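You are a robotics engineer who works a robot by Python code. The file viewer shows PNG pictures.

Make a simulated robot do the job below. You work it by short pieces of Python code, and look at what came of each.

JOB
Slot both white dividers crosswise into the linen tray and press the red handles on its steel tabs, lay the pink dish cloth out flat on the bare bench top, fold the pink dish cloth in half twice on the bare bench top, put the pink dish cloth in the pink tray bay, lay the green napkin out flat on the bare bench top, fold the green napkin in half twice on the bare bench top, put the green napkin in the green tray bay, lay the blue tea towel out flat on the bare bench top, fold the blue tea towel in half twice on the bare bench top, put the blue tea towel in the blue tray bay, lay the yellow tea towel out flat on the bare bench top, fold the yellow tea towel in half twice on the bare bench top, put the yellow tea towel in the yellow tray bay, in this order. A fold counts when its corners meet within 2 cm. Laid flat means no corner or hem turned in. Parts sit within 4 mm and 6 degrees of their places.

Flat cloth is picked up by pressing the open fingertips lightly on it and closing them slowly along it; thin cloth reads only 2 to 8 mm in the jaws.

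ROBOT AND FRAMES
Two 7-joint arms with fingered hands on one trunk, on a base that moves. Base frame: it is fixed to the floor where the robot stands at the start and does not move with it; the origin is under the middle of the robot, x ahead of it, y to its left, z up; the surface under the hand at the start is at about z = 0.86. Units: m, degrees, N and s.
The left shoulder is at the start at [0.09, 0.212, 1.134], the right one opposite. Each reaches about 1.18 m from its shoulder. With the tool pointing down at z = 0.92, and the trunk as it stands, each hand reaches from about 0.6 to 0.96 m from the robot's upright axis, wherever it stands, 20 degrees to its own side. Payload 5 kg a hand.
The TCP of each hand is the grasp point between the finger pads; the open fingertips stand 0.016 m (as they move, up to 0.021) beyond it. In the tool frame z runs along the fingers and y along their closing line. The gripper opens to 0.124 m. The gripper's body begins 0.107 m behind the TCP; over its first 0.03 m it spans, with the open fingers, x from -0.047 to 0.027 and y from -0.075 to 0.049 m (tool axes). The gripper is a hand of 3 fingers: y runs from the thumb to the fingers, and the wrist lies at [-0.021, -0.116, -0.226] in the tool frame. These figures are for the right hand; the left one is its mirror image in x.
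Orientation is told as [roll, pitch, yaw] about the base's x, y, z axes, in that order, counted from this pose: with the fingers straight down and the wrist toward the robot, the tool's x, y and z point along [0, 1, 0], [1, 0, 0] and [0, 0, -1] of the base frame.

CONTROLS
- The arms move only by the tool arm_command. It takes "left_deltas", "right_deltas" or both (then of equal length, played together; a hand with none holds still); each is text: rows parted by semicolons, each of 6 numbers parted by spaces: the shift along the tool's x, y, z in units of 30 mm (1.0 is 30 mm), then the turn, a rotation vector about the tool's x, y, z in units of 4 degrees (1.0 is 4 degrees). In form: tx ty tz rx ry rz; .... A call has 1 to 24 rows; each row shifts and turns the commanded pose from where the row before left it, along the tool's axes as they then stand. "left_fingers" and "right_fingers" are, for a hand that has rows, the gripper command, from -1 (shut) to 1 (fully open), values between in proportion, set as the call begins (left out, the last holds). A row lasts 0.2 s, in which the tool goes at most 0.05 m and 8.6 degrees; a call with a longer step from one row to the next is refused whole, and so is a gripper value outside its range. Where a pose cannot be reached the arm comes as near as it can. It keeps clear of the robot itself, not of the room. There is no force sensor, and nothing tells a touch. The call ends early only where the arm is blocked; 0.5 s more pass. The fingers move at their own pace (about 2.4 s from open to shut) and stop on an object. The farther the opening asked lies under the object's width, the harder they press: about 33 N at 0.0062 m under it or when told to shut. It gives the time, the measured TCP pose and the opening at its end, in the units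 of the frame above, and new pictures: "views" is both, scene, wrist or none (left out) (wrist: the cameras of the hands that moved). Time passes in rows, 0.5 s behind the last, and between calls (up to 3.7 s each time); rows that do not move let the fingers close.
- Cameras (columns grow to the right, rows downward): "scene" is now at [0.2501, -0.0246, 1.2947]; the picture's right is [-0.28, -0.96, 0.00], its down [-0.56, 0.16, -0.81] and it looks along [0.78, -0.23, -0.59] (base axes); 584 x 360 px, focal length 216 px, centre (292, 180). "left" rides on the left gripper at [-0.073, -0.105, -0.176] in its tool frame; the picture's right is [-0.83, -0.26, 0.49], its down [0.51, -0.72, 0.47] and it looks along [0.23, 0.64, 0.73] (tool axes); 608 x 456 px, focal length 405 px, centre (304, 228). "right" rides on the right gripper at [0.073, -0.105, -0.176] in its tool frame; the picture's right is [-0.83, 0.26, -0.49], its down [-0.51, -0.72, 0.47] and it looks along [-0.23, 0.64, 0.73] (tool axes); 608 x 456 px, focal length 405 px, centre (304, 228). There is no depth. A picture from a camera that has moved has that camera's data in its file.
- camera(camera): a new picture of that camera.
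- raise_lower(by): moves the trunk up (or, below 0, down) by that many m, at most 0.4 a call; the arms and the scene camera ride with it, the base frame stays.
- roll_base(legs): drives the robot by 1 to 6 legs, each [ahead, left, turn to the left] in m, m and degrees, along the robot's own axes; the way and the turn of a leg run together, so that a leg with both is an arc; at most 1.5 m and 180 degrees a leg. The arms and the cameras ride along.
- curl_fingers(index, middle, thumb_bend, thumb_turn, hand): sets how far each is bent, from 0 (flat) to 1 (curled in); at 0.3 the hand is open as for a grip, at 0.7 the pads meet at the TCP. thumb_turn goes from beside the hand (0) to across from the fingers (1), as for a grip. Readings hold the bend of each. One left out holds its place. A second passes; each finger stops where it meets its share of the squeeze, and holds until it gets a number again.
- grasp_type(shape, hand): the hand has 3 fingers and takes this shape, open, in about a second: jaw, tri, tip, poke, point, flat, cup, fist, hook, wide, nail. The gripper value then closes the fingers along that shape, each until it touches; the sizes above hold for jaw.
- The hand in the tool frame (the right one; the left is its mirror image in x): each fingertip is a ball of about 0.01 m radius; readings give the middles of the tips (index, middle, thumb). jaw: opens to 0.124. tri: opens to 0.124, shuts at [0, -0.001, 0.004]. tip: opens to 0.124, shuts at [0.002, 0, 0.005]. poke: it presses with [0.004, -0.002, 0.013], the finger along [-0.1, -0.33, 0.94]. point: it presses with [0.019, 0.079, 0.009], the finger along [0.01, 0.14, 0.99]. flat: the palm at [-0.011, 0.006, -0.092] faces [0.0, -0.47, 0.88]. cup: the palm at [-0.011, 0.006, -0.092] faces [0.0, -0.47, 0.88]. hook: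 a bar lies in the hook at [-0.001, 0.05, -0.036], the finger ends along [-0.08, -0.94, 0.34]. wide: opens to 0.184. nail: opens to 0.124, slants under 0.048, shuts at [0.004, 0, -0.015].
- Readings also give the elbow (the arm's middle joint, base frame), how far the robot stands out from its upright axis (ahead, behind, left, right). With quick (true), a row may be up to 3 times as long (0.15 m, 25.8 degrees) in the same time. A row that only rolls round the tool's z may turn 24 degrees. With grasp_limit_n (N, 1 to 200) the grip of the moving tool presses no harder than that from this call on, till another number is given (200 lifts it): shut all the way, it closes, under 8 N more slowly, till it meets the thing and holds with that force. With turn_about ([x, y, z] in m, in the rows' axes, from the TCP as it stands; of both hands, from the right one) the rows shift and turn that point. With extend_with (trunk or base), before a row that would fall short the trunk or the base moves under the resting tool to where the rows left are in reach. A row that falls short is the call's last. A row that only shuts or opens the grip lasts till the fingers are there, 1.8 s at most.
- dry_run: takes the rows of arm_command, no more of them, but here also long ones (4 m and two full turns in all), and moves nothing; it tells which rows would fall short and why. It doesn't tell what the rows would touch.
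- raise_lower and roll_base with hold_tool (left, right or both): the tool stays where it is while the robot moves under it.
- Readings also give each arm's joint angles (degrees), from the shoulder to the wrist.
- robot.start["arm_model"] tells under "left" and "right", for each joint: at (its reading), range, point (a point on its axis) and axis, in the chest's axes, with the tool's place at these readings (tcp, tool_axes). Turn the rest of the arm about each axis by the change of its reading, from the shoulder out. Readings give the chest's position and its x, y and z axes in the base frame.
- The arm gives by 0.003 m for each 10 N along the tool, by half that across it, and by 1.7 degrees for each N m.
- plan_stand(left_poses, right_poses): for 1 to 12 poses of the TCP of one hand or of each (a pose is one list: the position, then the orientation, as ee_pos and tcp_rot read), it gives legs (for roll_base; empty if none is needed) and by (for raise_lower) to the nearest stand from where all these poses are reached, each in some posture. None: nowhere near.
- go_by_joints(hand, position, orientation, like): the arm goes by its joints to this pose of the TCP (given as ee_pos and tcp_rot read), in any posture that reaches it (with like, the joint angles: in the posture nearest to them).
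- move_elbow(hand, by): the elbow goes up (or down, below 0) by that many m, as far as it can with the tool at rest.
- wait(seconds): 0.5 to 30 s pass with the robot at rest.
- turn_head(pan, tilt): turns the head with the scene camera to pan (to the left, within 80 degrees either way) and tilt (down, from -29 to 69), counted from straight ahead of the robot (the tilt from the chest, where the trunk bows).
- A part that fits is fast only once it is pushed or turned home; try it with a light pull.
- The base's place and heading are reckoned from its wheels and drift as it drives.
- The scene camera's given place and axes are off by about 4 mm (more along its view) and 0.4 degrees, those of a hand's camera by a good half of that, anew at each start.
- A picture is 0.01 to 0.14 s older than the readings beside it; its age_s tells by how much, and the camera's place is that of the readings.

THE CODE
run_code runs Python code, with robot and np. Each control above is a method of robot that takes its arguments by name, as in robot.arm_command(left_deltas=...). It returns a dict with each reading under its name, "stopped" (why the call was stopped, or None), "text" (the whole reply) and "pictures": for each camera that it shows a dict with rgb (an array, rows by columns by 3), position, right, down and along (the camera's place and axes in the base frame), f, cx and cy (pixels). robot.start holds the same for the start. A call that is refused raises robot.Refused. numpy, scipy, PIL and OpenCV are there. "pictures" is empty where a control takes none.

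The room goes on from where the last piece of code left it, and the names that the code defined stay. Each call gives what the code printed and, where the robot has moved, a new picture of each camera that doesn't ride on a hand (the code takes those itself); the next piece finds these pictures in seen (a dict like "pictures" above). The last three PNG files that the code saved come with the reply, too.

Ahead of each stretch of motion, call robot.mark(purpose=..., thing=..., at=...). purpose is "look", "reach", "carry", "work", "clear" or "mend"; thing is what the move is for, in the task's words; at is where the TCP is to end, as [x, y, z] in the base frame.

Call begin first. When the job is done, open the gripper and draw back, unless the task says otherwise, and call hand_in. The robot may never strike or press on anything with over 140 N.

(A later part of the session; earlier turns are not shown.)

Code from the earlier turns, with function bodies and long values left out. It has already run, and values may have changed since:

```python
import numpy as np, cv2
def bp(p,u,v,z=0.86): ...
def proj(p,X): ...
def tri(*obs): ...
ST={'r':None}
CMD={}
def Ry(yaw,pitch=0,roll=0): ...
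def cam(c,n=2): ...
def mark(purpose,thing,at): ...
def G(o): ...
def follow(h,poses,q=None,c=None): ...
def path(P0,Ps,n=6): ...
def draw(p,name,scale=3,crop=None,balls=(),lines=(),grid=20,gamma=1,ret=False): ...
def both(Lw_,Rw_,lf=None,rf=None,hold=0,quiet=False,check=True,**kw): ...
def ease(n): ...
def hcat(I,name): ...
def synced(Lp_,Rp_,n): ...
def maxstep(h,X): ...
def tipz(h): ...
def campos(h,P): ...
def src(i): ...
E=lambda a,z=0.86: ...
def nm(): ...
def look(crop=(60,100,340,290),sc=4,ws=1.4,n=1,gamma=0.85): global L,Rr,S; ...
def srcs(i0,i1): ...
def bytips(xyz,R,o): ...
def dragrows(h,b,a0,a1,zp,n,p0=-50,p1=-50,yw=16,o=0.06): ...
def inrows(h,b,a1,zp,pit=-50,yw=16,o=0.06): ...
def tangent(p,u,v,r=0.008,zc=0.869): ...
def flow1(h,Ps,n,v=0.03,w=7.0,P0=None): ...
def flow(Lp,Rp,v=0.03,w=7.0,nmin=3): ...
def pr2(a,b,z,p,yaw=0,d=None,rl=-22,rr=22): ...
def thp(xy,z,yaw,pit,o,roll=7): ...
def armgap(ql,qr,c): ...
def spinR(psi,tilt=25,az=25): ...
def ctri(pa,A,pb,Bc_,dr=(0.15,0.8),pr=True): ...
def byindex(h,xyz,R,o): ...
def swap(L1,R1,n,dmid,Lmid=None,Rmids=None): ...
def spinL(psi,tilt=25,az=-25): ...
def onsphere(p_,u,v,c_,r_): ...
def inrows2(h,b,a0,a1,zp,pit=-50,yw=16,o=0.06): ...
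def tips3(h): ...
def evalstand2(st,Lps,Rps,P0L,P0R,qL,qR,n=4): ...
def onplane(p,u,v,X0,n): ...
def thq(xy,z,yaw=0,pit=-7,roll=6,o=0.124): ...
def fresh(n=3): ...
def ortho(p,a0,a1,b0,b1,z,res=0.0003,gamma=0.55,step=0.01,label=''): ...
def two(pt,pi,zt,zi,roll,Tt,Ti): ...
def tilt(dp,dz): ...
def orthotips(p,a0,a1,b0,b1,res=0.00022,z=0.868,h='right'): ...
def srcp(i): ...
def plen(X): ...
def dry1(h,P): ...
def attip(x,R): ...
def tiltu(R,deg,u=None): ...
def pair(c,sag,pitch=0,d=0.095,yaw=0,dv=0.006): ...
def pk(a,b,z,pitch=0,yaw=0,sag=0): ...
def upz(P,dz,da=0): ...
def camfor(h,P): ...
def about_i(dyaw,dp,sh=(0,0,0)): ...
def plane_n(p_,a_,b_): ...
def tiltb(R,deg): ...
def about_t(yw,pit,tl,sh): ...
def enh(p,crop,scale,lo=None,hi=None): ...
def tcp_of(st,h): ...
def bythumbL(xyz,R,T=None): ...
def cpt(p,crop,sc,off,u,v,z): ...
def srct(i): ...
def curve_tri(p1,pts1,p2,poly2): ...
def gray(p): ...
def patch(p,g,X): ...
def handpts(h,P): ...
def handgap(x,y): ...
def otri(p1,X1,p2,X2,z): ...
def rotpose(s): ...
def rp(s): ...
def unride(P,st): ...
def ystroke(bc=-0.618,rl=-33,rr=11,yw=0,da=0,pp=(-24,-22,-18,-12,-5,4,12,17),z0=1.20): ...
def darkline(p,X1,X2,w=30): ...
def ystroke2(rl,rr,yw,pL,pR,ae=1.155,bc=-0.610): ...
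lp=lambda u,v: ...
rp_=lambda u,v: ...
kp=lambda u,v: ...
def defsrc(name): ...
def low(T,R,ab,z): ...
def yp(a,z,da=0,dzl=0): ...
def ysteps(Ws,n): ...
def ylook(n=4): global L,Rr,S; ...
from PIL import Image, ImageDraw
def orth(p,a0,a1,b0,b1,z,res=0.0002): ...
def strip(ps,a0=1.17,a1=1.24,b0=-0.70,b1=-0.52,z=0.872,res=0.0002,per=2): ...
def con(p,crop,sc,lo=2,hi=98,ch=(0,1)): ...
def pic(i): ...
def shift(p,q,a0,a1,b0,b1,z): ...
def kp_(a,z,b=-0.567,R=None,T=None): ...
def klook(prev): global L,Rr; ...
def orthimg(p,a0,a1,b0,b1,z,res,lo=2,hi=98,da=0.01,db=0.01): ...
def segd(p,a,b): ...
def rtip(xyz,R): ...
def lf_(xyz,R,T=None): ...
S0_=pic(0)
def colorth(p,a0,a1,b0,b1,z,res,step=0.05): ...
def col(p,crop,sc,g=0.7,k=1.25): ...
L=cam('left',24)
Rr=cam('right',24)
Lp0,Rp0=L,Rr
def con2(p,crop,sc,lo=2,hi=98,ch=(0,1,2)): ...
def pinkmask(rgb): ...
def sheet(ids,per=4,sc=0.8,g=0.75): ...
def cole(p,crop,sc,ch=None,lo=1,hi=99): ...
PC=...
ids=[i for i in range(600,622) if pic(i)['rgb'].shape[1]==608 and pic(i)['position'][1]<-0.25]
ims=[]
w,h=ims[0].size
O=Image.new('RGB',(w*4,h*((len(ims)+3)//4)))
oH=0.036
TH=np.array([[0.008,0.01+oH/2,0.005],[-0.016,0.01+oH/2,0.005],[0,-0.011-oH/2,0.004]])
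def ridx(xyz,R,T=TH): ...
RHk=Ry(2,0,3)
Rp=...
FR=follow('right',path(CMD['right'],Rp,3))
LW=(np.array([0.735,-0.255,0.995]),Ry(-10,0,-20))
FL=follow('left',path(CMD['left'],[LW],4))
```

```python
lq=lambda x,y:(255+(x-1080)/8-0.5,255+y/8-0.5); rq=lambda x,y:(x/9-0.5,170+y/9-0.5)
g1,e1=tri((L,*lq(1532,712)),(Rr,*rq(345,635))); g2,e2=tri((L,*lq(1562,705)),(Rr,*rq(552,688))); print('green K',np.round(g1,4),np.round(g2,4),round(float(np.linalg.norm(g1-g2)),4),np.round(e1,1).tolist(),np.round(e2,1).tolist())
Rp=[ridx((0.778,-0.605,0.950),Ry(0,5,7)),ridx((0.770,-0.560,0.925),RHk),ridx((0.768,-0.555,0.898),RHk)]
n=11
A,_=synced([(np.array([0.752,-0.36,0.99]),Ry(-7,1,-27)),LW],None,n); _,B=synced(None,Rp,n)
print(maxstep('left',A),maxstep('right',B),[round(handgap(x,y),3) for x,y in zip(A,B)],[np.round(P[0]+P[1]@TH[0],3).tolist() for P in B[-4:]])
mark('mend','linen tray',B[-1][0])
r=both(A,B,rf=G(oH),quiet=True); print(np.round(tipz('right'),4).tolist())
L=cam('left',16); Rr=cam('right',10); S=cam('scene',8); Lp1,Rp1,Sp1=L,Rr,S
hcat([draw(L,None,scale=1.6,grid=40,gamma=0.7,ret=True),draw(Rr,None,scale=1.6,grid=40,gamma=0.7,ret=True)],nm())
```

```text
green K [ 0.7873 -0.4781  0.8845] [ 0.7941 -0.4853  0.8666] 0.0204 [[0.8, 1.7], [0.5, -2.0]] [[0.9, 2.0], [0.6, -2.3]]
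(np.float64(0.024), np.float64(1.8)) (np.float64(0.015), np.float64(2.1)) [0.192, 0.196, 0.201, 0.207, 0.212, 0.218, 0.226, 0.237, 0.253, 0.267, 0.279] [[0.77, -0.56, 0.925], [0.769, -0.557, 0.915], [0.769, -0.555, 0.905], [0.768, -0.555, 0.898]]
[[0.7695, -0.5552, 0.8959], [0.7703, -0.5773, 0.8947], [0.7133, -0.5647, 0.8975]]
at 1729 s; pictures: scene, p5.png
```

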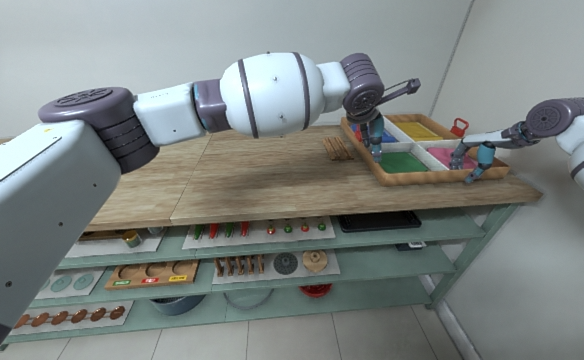

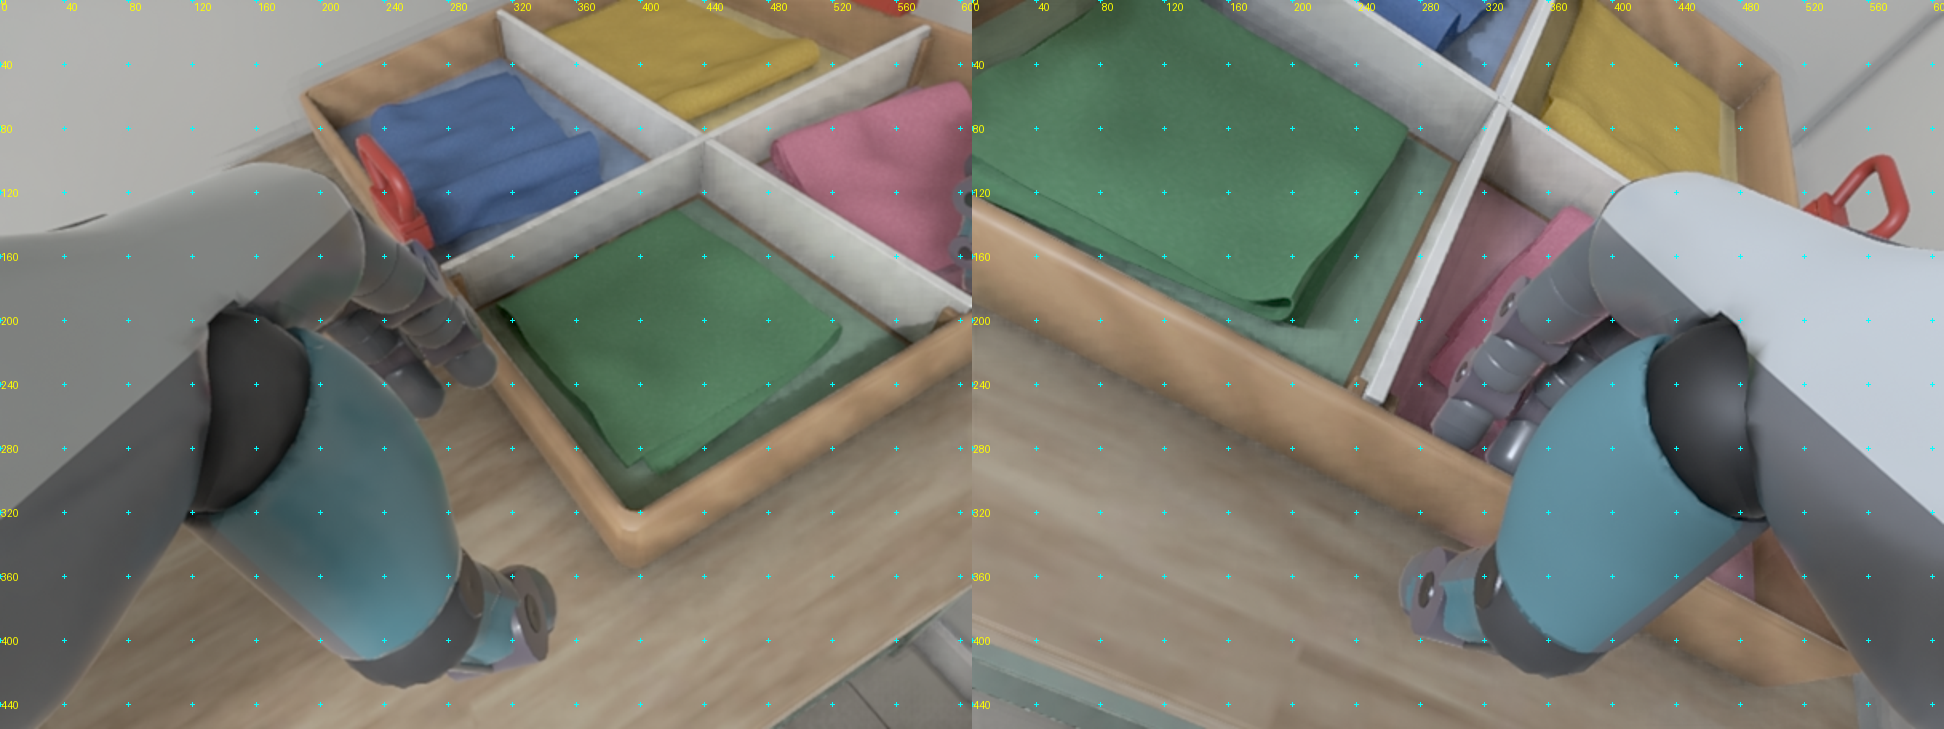

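```python
B=[ridx((0.768-0.046*s,-0.555-0.0015*s,0.898),RHk) for s in ease(10)]
mark('mend','linen tray',B[-1][0])
r=both(None,B,quiet=True); print(np.round(tipz('right'),4).tolist(),ST['r']['right_fingertips'])
L=cam('left',16); Rr=cam('right',16); S=cam('scene',8); Lp2,Rp2,Sp2=L,Rr,S
hcat([draw(L,None,scale=1.6,grid=40,gamma=0.7,ret=True),draw(Rr,None,scale=1.6,grid=40,gamma=0.7,ret=True)],nm())
hcat([colorth(p,0.58,1.3,-0.80,-0.1,0.91,0.0011) for p in (S0_,Sp1,S)],nm())
hcat([colorth(p,0.58,1.3,-0.80,-0.1,0.86,0.0011) for p in (S0_,Sp1,S)],nm())
```

```text
[[0.7233, -0.5551, 0.8987], [0.7244, -0.58, 0.8979], [0.6681, -0.5667, 0.9009]] [[0.009, 0.0268, 0.0049], [-0.0159, 0.0269, 0.0044], [-0.0003, -0.0288, 0.0022]]
at 1731 s; pictures: scene, p6.png, p7.png, p8.png
```

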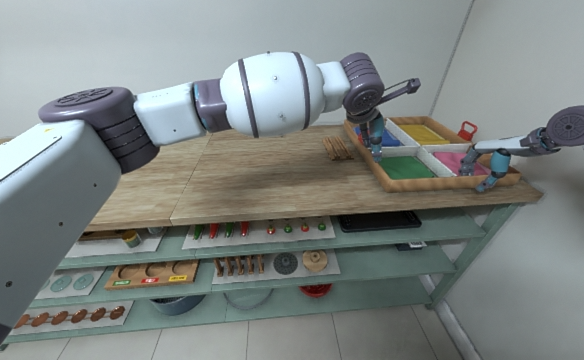

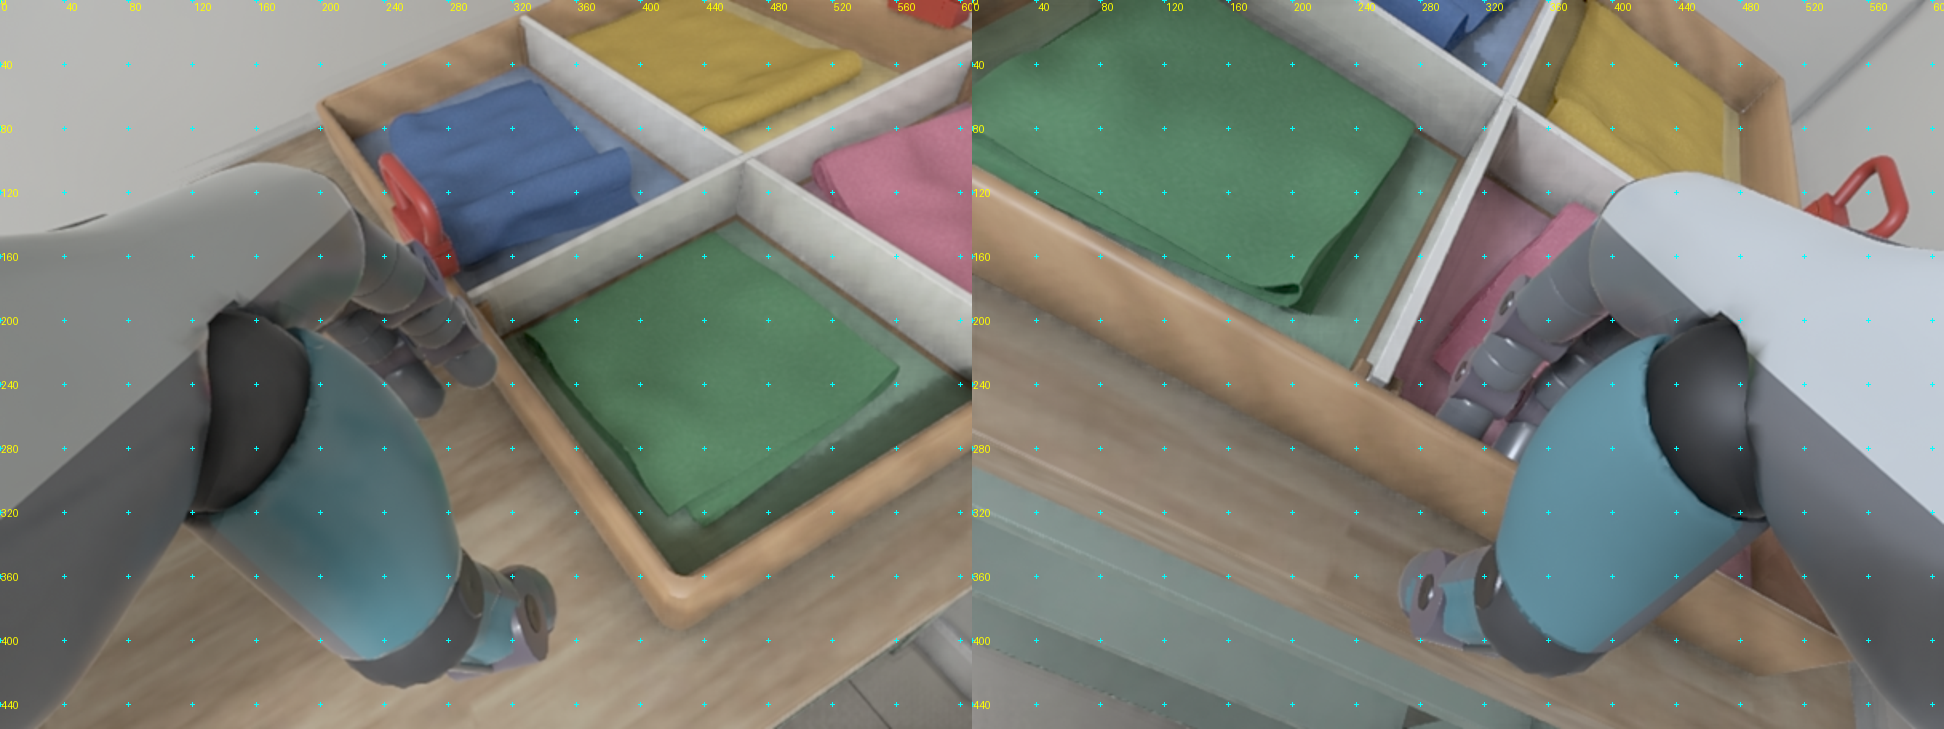

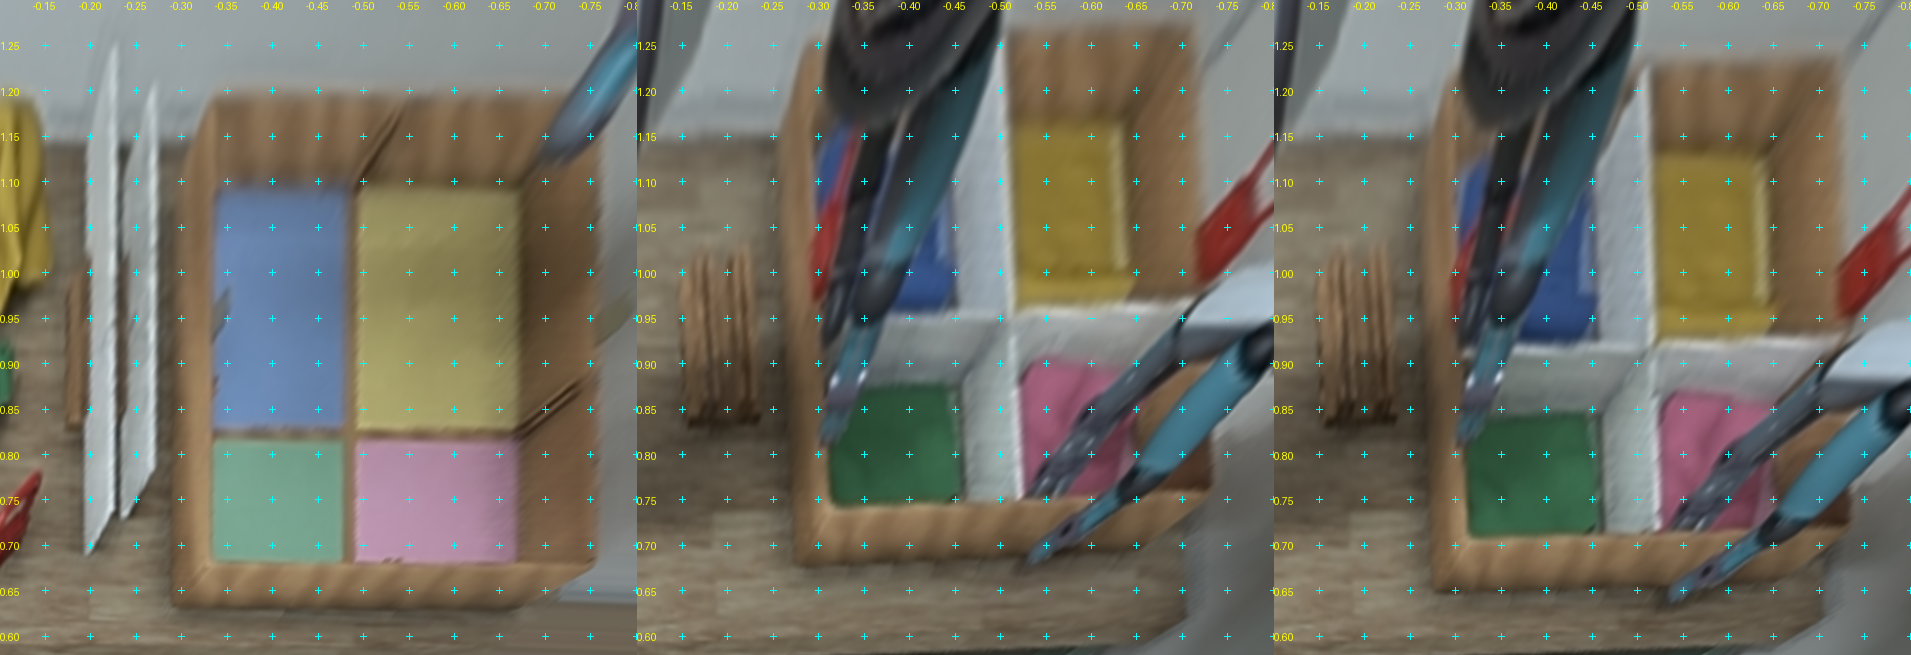

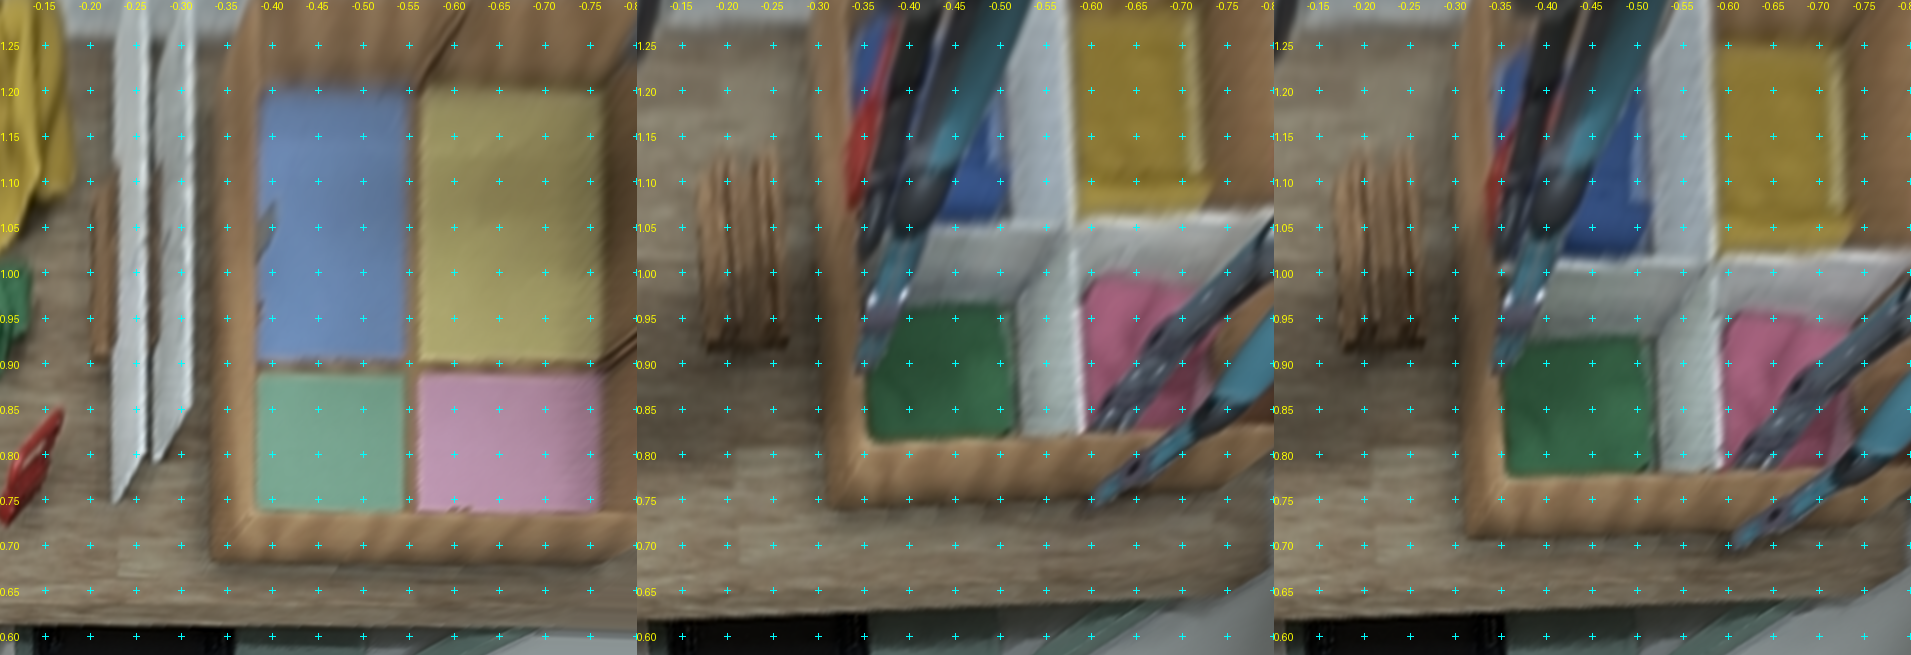

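```python
L=cam('left',24); Rr=cam('right',24); Lp2,Rp2=L,Rr
hcat([cole(Rr,(165,155,230,205),14),cole(L,(520,205,575,260),14)],nm())
hcat([cole(L,(385,270,470,335),14),cole(L,(490,85,560,140),10)],nm())
hcat([cole(Rp1,(165,165,230,215),14),cole(Rp0,(10,215,75,265),14)],nm())
```

```text
at 1731 s; pictures: p9.png, p10.png, p11.png
```

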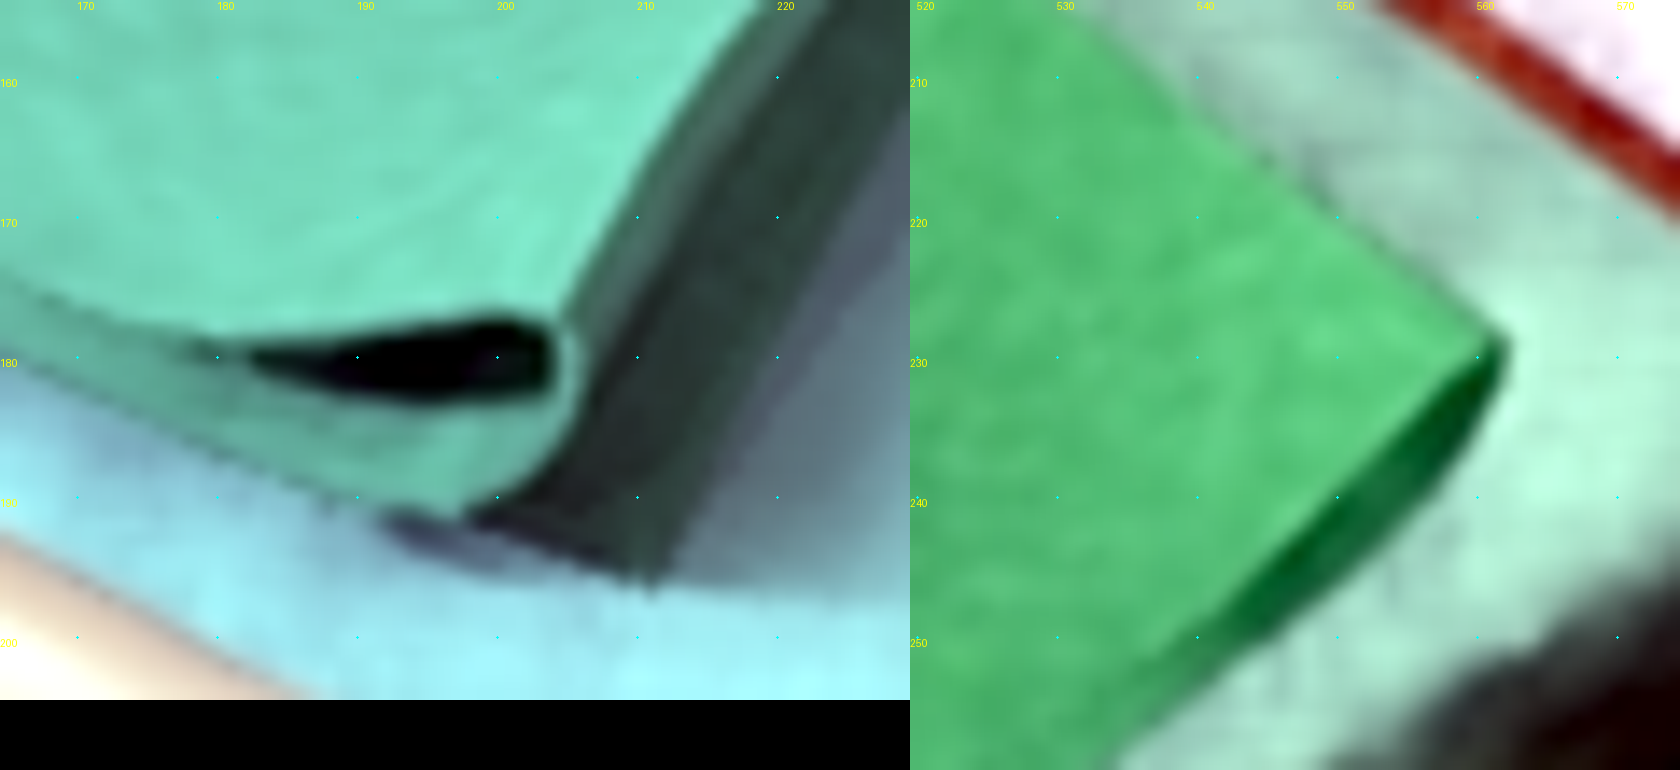

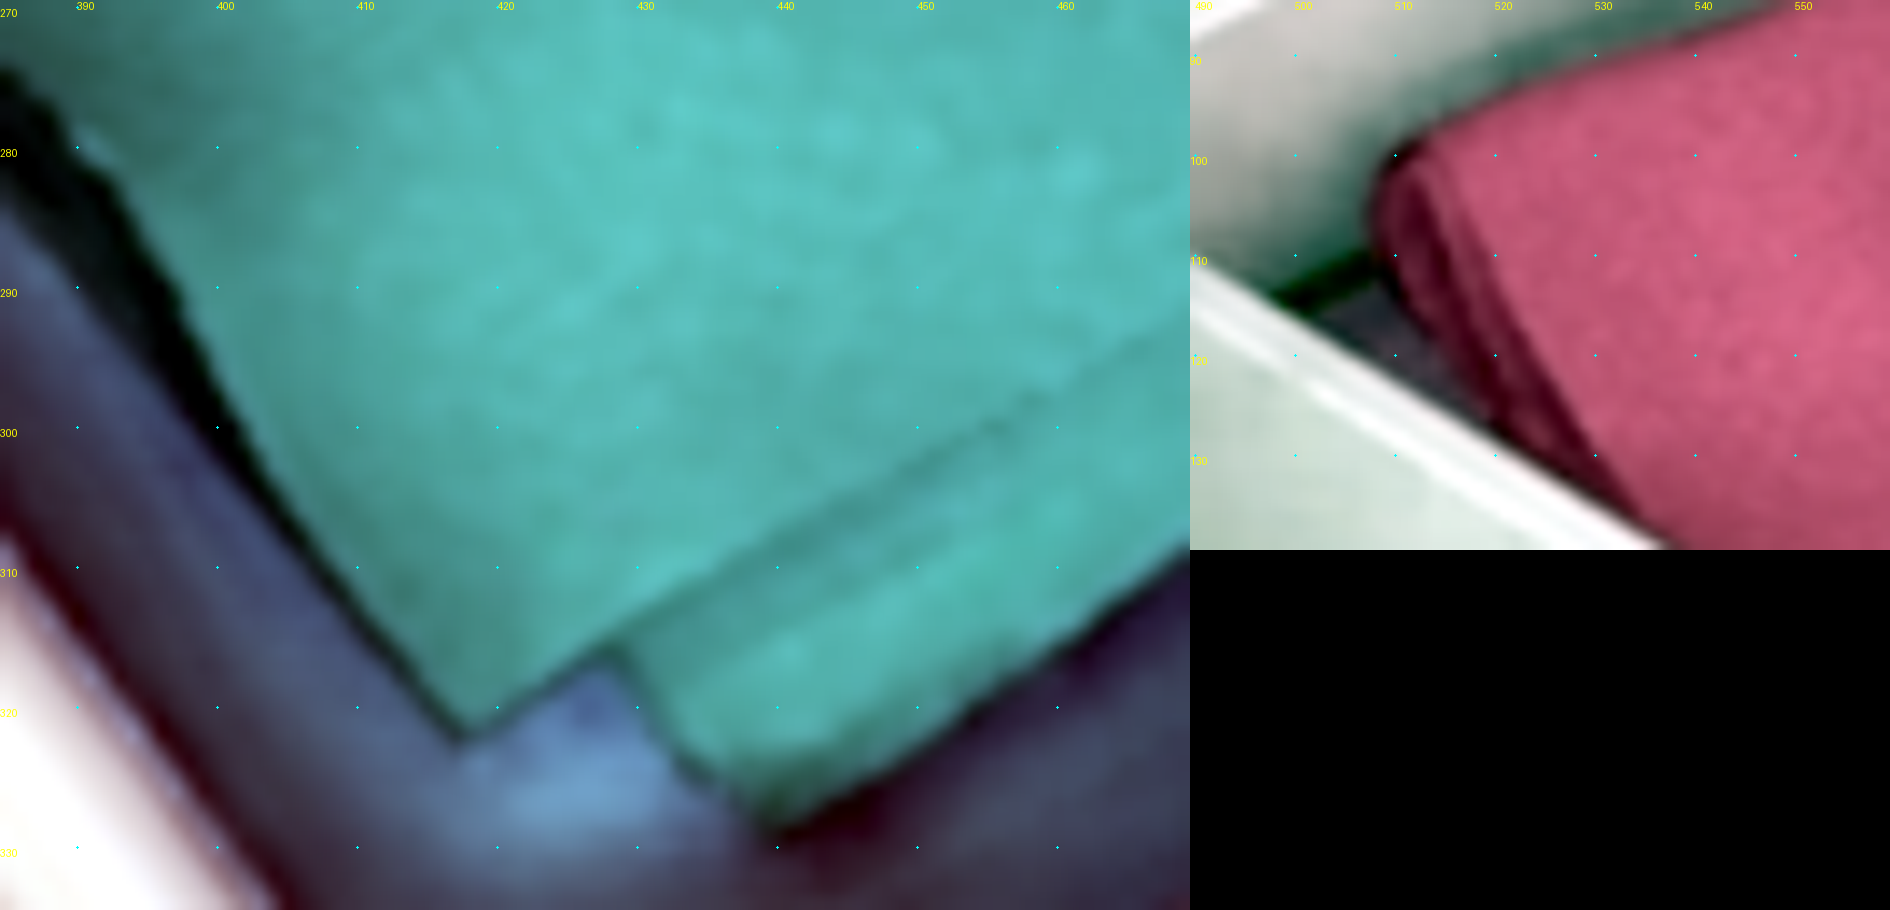

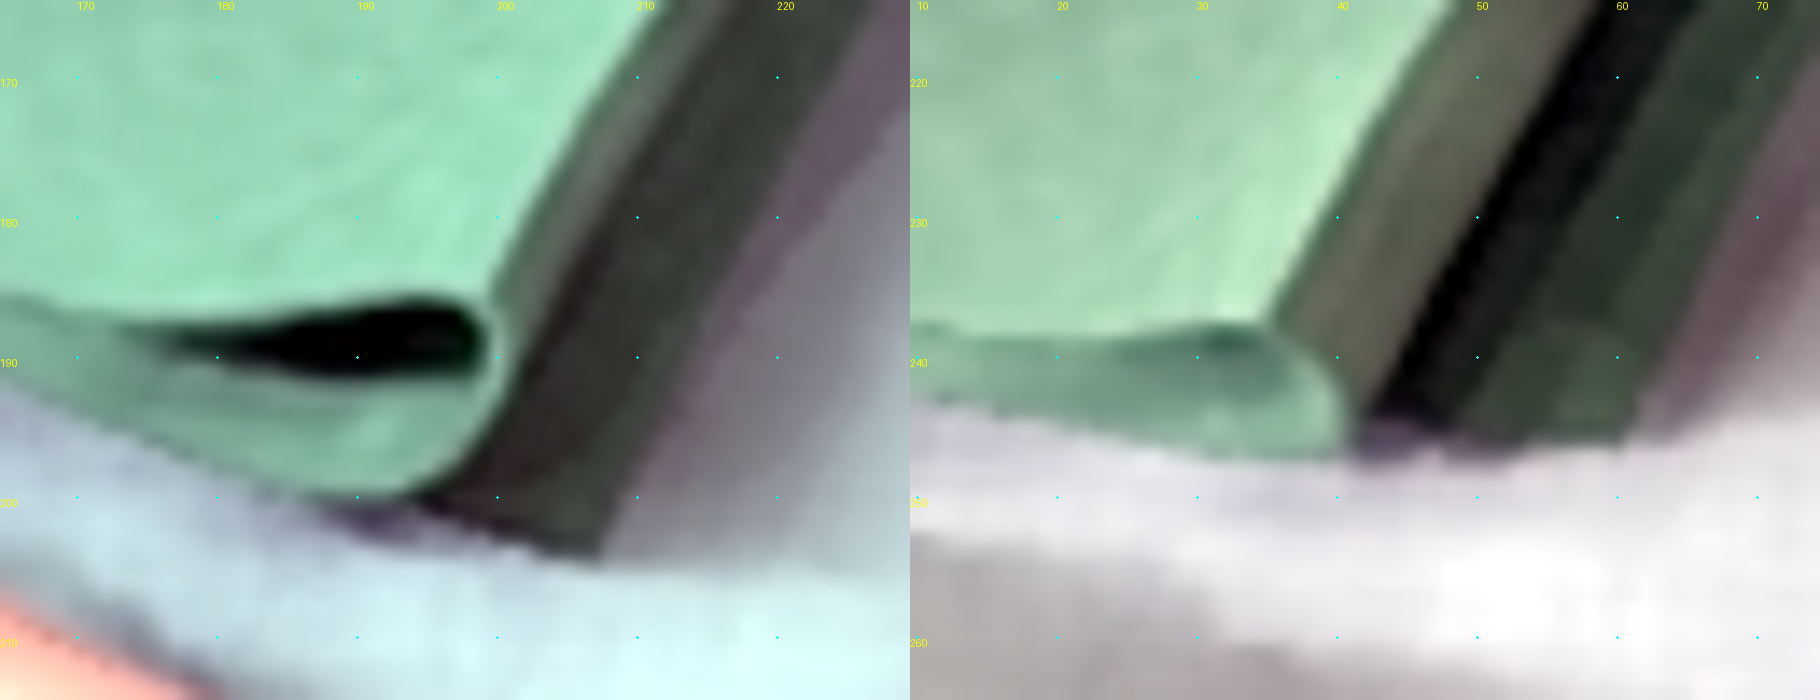

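```python
for nme,(p1,p0) in {'apex':((199.5,187.5),(35.5,237.8)),'mid':((200.3,191.5),(38.8,241.3)),'low':((198,197),(40.5,245.5))}.items():
    g1,e1=tri((Rp1,*p1),(Rp0,*p0)); g2,e2=tri((Rp1,207.5,204),(Rp0,60.5,246)); print(nme,np.round(g1,4),np.round(g2,4),round(float(np.linalg.norm(g1-g2)),4),np.round(e1,1).tolist(),np.round(e2,1).tolist())
hcat([cole(Lp1,(355,245,440,305),11),cole(Lp0,(95,390,170,445),12)],nm())
```

```text
apex [ 0.7855 -0.4786  0.8885] [ 0.7916 -0.4866  0.8699] 0.0212 [[-0.1, -0.4], [0.2, 0.3]] [[0.2, 0.5], [-0.3, -0.4]]
mid [ 0.7849 -0.4802  0.8861] [ 0.7916 -0.4866  0.8699] 0.0187 [[0.0, 0.0], [-0.1, -0.0]] [[0.2, 0.5], [-0.3, -0.4]]
low [ 0.784  -0.4805  0.8815] [ 0.7916 -0.4866  0.8699] 0.0151 [[0.1, 0.2], [-0.1, -0.1]] [[0.2, 0.5], [-0.3, -0.4]]
at 1731 s; pictures: p12.png
```

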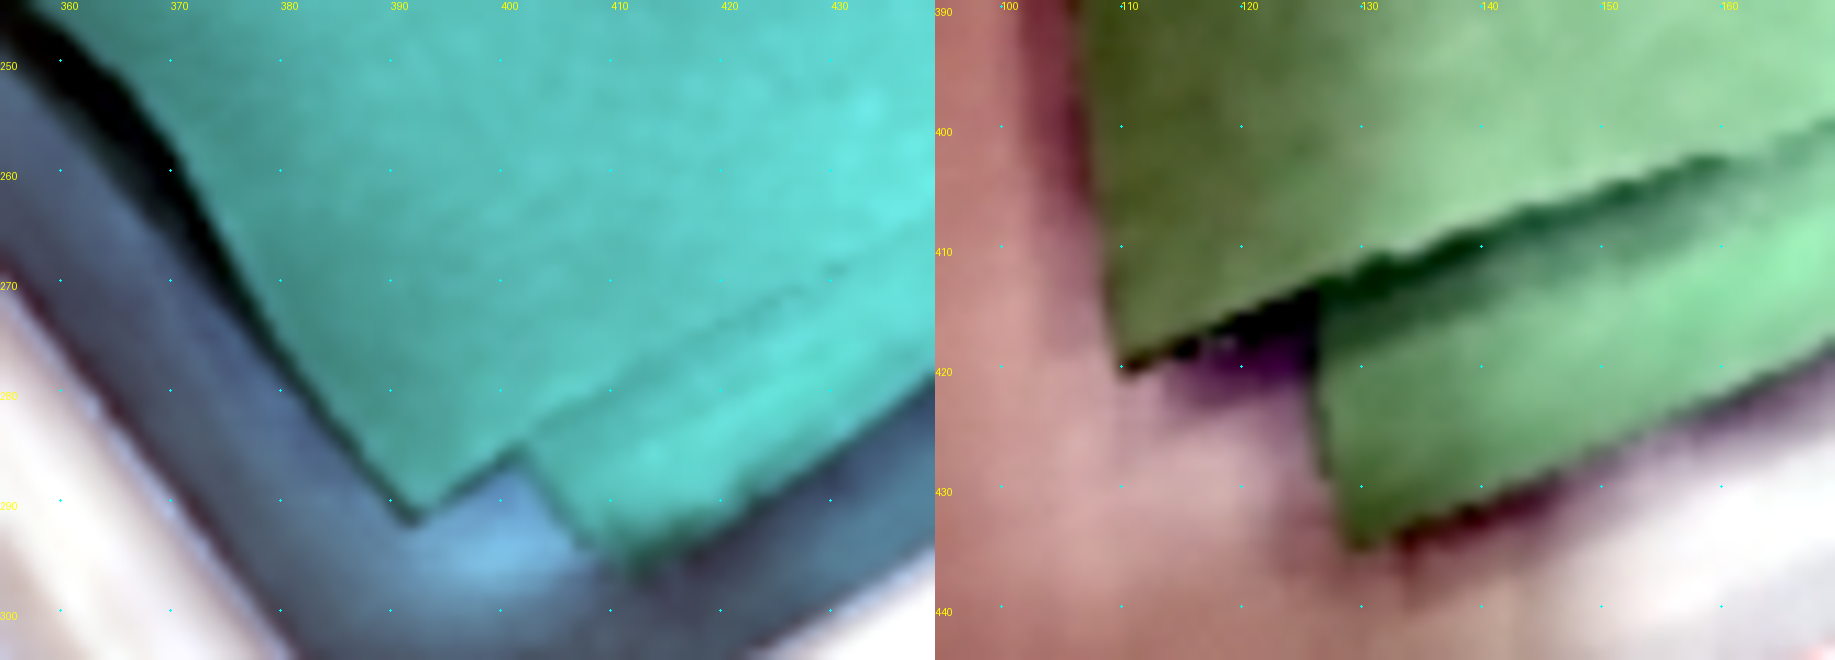

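```python
c1,e1=tri((Lp1,392.5,291.3),(Lp0,110,420.3)); c2,e2=tri((Lp1,411.5,295.5),(Lp0,129,434.7)); print(np.round(c1,4),np.round(c2,4),np.round(c1-c2,4),round(float(np.linalg.norm(c1-c2)),4),np.round(e1,1).tolist(),np.round(e2,1).tolist())
p=pic(619)
C={n_:bp(p,u,v,z) for n_,u,v,z in [('low',197.7,372,0.8675),('top',199,373.8,0.873),('2nd',208.2,399.3,0.871),('3rd',208.2,390.5,0.869)]}
print({k:np.round(v,4).tolist() for k,v in C.items()},{a+'-'+b:round(float(np.linalg.norm(C[a]-C[b])),4) for a in C for b in C if a<b})
hcat([cole(p,(180,345,240,415),12),cole(Lp2,(395,290,450,335),18,lo=0,hi=60)],nm())
```

```text
[ 0.7832 -0.3373  0.8691] [ 0.7709 -0.3483  0.8696] [ 0.0123  0.011  -0.0005] 0.0165 [[-0.5, -0.6], [0.3, 1.0]] [[-0.1, -0.2], [0.1, 0.3]]
{'low': [0.7533, -0.3503, 0.8675], 'top': [0.7511, -0.3507, 0.873], '2nd': [0.7384, -0.3612, 0.871], '3rd': [0.7438, -0.36, 0.869]} {'low-top': 0.0059, '2nd-low': 0.0188, '2nd-top': 0.0167, '2nd-3rd': 0.0059, '3rd-low': 0.0137, '3rd-top': 0.0125}
at 1731 s; pictures: p13.png
```

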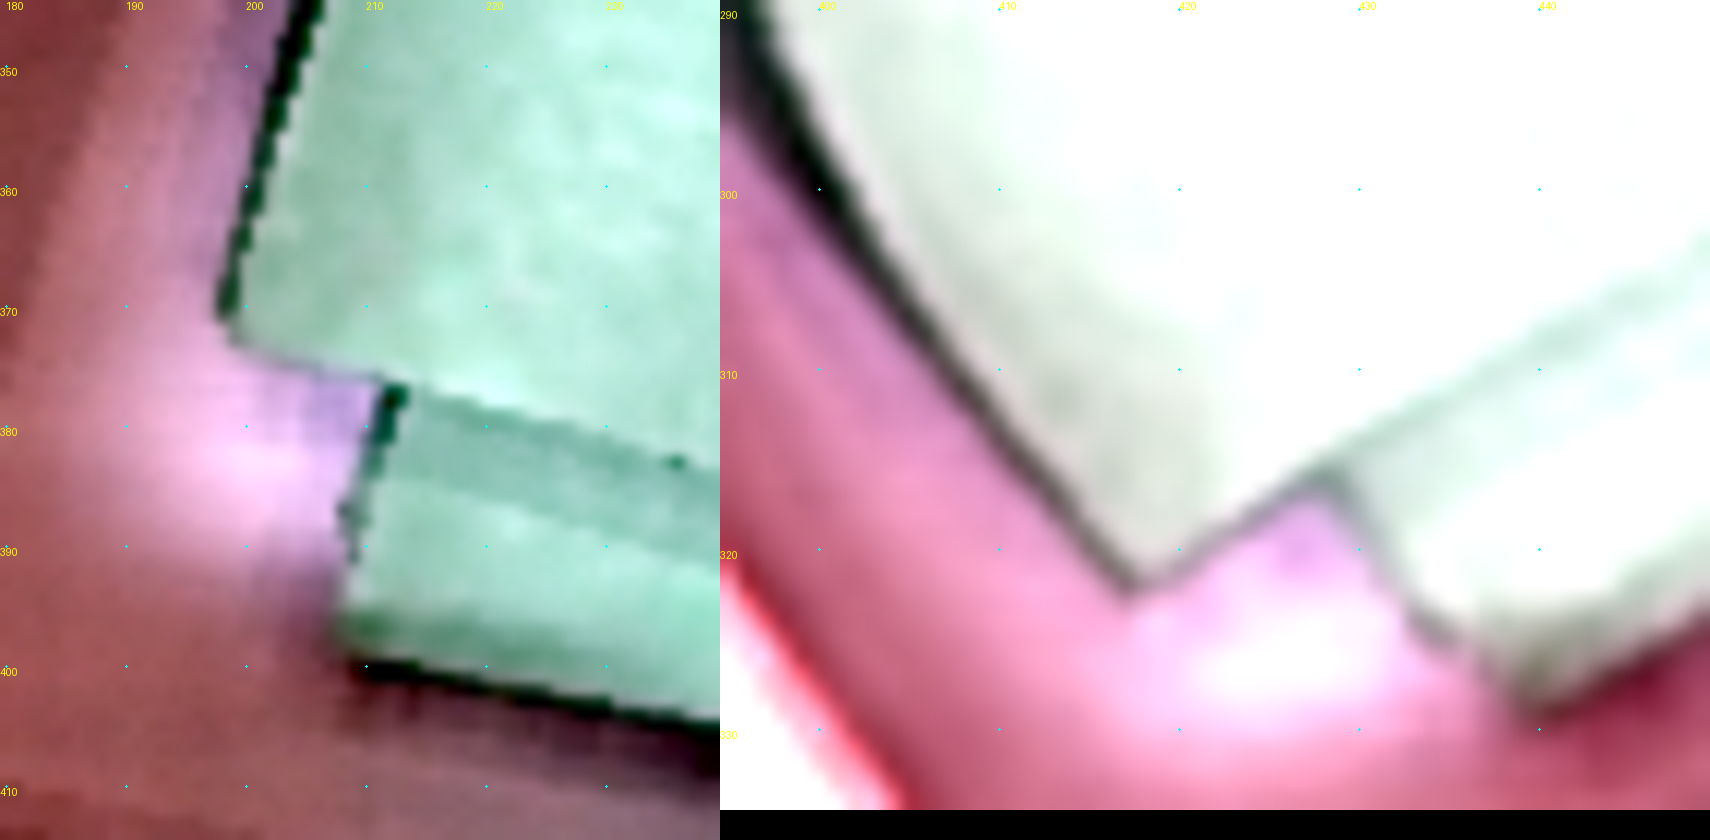

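```python
oP=0.055; TP=np.array([[0.0085,0.01+oP/2,0.005],[-0.016,0.01+oP/2,0.005],[0,-0.011-oP/2,0.004]])
def rth(xyz,R,T=TP): return (np.array(xyz,float)-R@T[2],R)
RP=Ry(-12,-18,6)
p0,R0_=CMD['right']
Rp=[(p0+[0.006,0,0.018],R0_),(p0+[0.02,0,0.043],Ry(-1,-3,4)),rth((0.742,-0.553,0.936),Ry(-8,-12,5)),rth((0.768,-0.550,0.912),RP),rth((0.771,-0.549,0.897),RP)]
_,B=flow(None,Rp,v=0.018)
print(len(B),[np.round(P[0]+P[1]@TP[2],3).tolist() for P in B])
FR=follow('right',B); print(max(x[1] for x in FR),min(x[2][1] for x in FR),np.round(FR[-1][0]).astype(int).tolist(),np.round(campos('right',B[-1]),3))
c=camfor('right',B[-1]); print([np.round(proj(c,np.array(x)),0).tolist() for x in ((0.766,-0.540,0.871),(0.792,-0.540,0.868))])
# thumb shaft against the near rim
Pend=rth((0.7725,-0.549,0.8775),RP); print([np.round(Pend[0]+RP@np.array(x),3).tolist() for x in ((0,-0.046,-0.022),(0,-0.056,-0.05),(0,-0.06,-0.09))],np.round(Pend[0]+TP@RP.T,3).tolist())
```

```text
12 [[0.658, -0.567, 0.906], [0.662, -0.567, 0.917], [0.667, -0.566, 0.928], [0.676, -0.565, 0.939], [0.689, -0.562, 0.946], [0.706, -0.559, 0.947], [0.724, -0.556, 0.943], [0.742, -0.553, 0.936], [0.756, -0.552, 0.927], [0.766, -0.55, 0.916], [0.77, -0.55, 0.905], [0.771, -0.549, 0.897]]
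0.00017889993887850058 -0.6370308801344478 [88, 58, -43, 86, 52, -51, 28] [ 0.664 -0.471  1.054]
[[243.0, 418.0], [243.0, 374.0]]
[[0.757, -0.549, 0.9], [0.739, -0.548, 0.923], [0.722, -0.548, 0.96]] [[0.845, -0.556, 0.901], [0.841, -0.58, 0.898], [0.772, -0.549, 0.878]]
at 1731 s; pictures: none, as the robot has not moved
```

```python
mark('mend','pink dish cloth',B[-1][0])
r=both(None,B,rf=G(oP),quiet=True); print(np.round(tipz('right'),4).tolist(),ST['r']['right_fingertips'])
Rr=cam('right',24); Rp3=Rr
T_=tipz('right')[2]
hcat([draw(Rr,None,scale=1.6,grid=40,gamma=0.7,ret=True),cole(Rr,(200,320,310,450),7)],nm())
hcat([orthimg(Rr,0.745,0.93,-0.60,-0.51,0.870,0.00016,1,99)],nm())
```

```text
[[0.8431, -0.5541, 0.9211], [0.8387, -0.578, 0.9195], [0.7706, -0.5475, 0.8983]] [[0.0083, 0.037, 0.0046], [-0.016, 0.0372, 0.0037], [-0.0005, -0.0388, 0.0029]]
at 1734 s; pictures: scene, p14.png, p15.png
```

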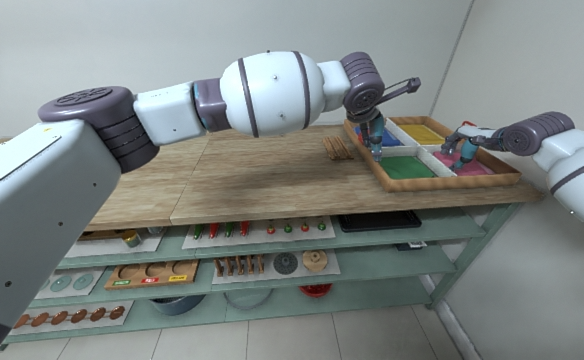

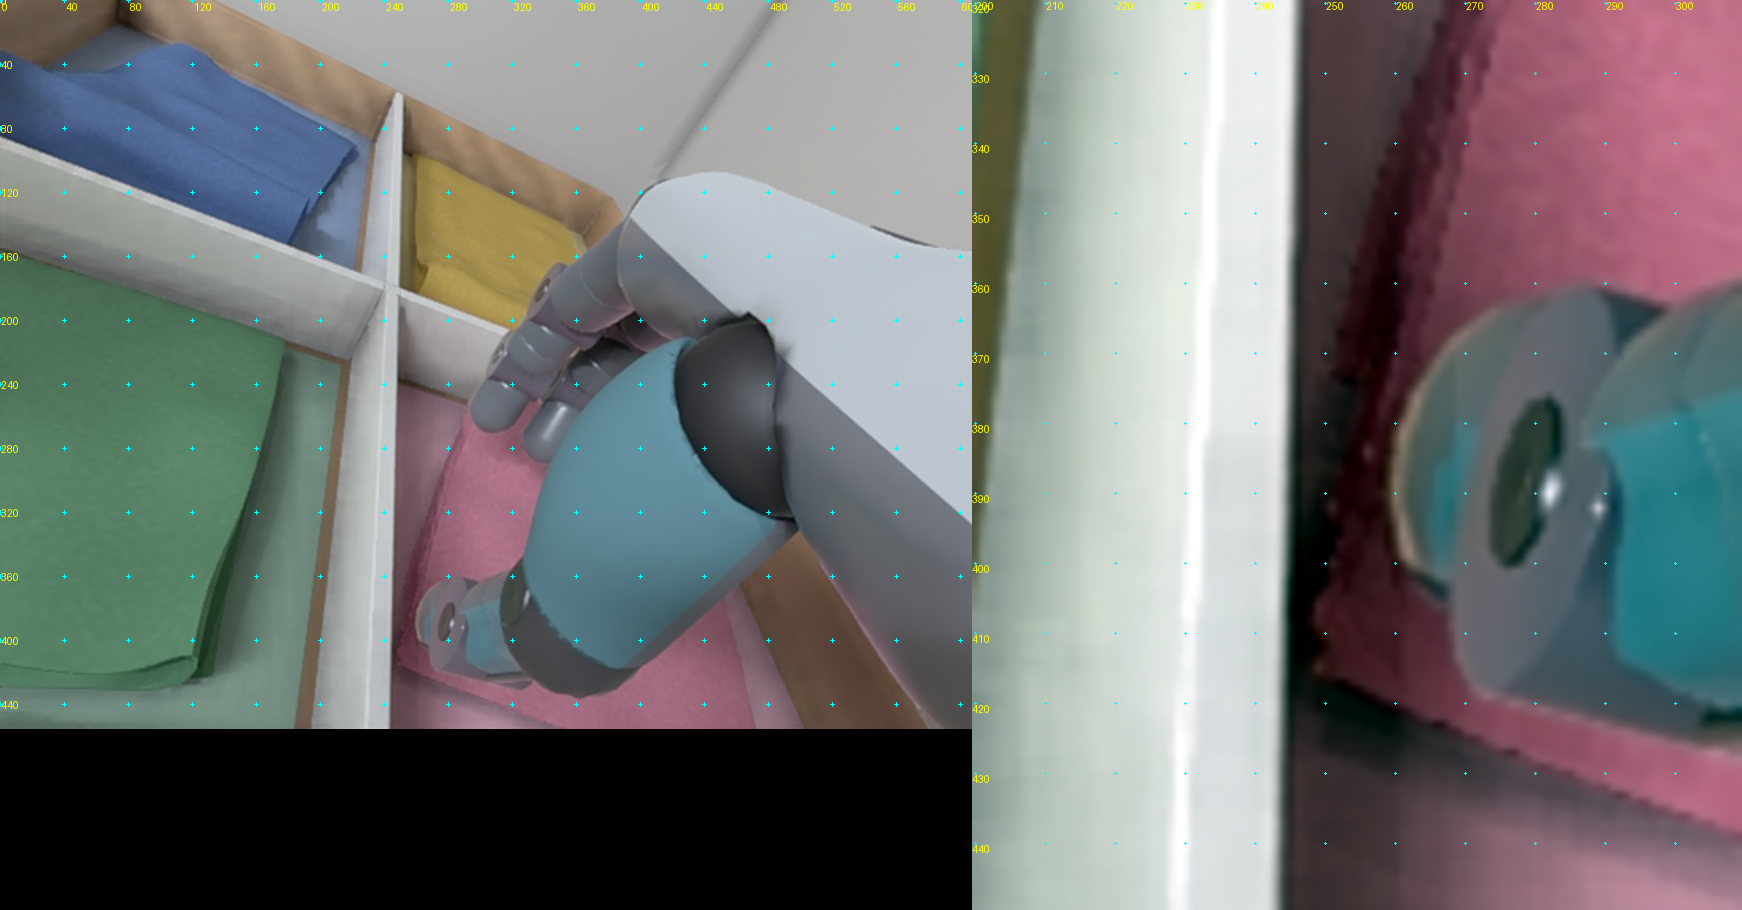

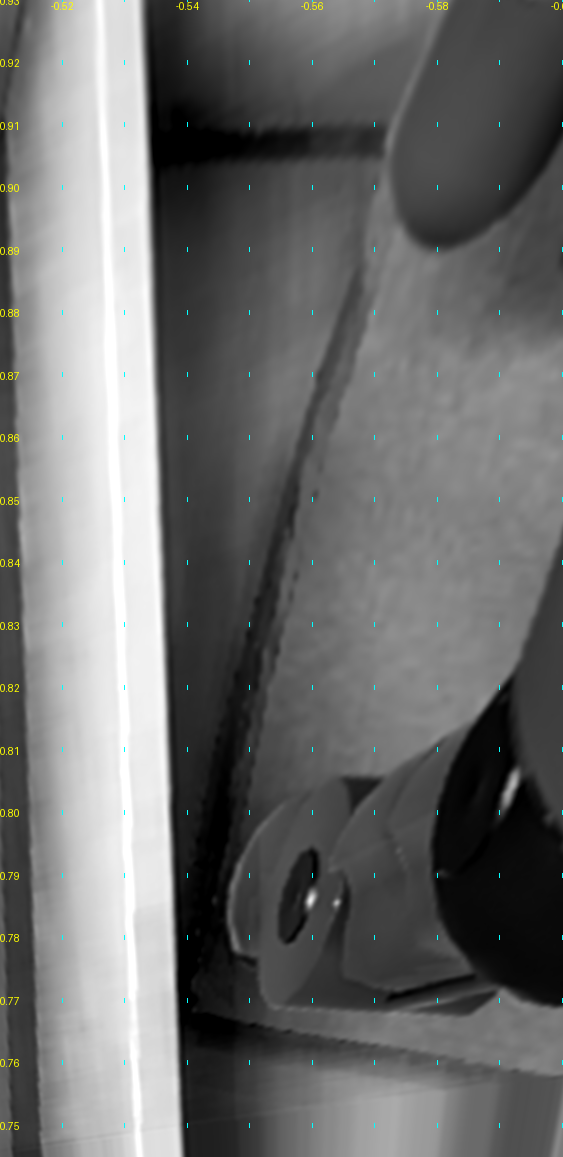

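```python
def chro(p,a0,a1,b0,b1,z,res=0.00008,rng=(0.1,0.75)):
    im,aa,bb=orth(p,a0,a1,b0,b1,z,res); im=np.clip(im,1,255); s=np.log(im[...,0]/im[...,1]); g=np.log(im.mean(2))
    ims=[]
    for X,(lo,hi) in ((s,rng),(g,np.percentile(g,[1,70]))):
        I=Image.fromarray(np.clip((X-lo)/(hi-lo)*255,0,255).astype(np.uint8)).convert('RGB'); D=ImageDraw.Draw(I)
        for a in np.arange(np.ceil(a0/0.01)*0.01,a1,0.01):
            yy=(a1-a)/res; D.text((0,yy-5),'%.2f'%a,fill=(255,255,0))
            for b in np.arange(np.ceil(b0/0.01)*0.01,b1,0.01): xx=(b1-b)/res; D.line([(xx-3,yy),(xx+3,yy)],fill=(0,255,255))
        for b in np.arange(np.ceil(b0/0.01)*0.01,b1,0.01): D.text(((b1-b)/res-12,0),'%.2f'%b,fill=(255,255,0))
        ims.append(I)
    return ims
Rr=cam('right',40); Rp3=Rr
hcat(chro(Rr,0.755,0.835,-0.567,-0.53,0.869)+chro(Rp0,0.79,0.87,-0.565,-0.528,0.869),nm())
```

```text
at 1734 s; pictures: p16.png
```

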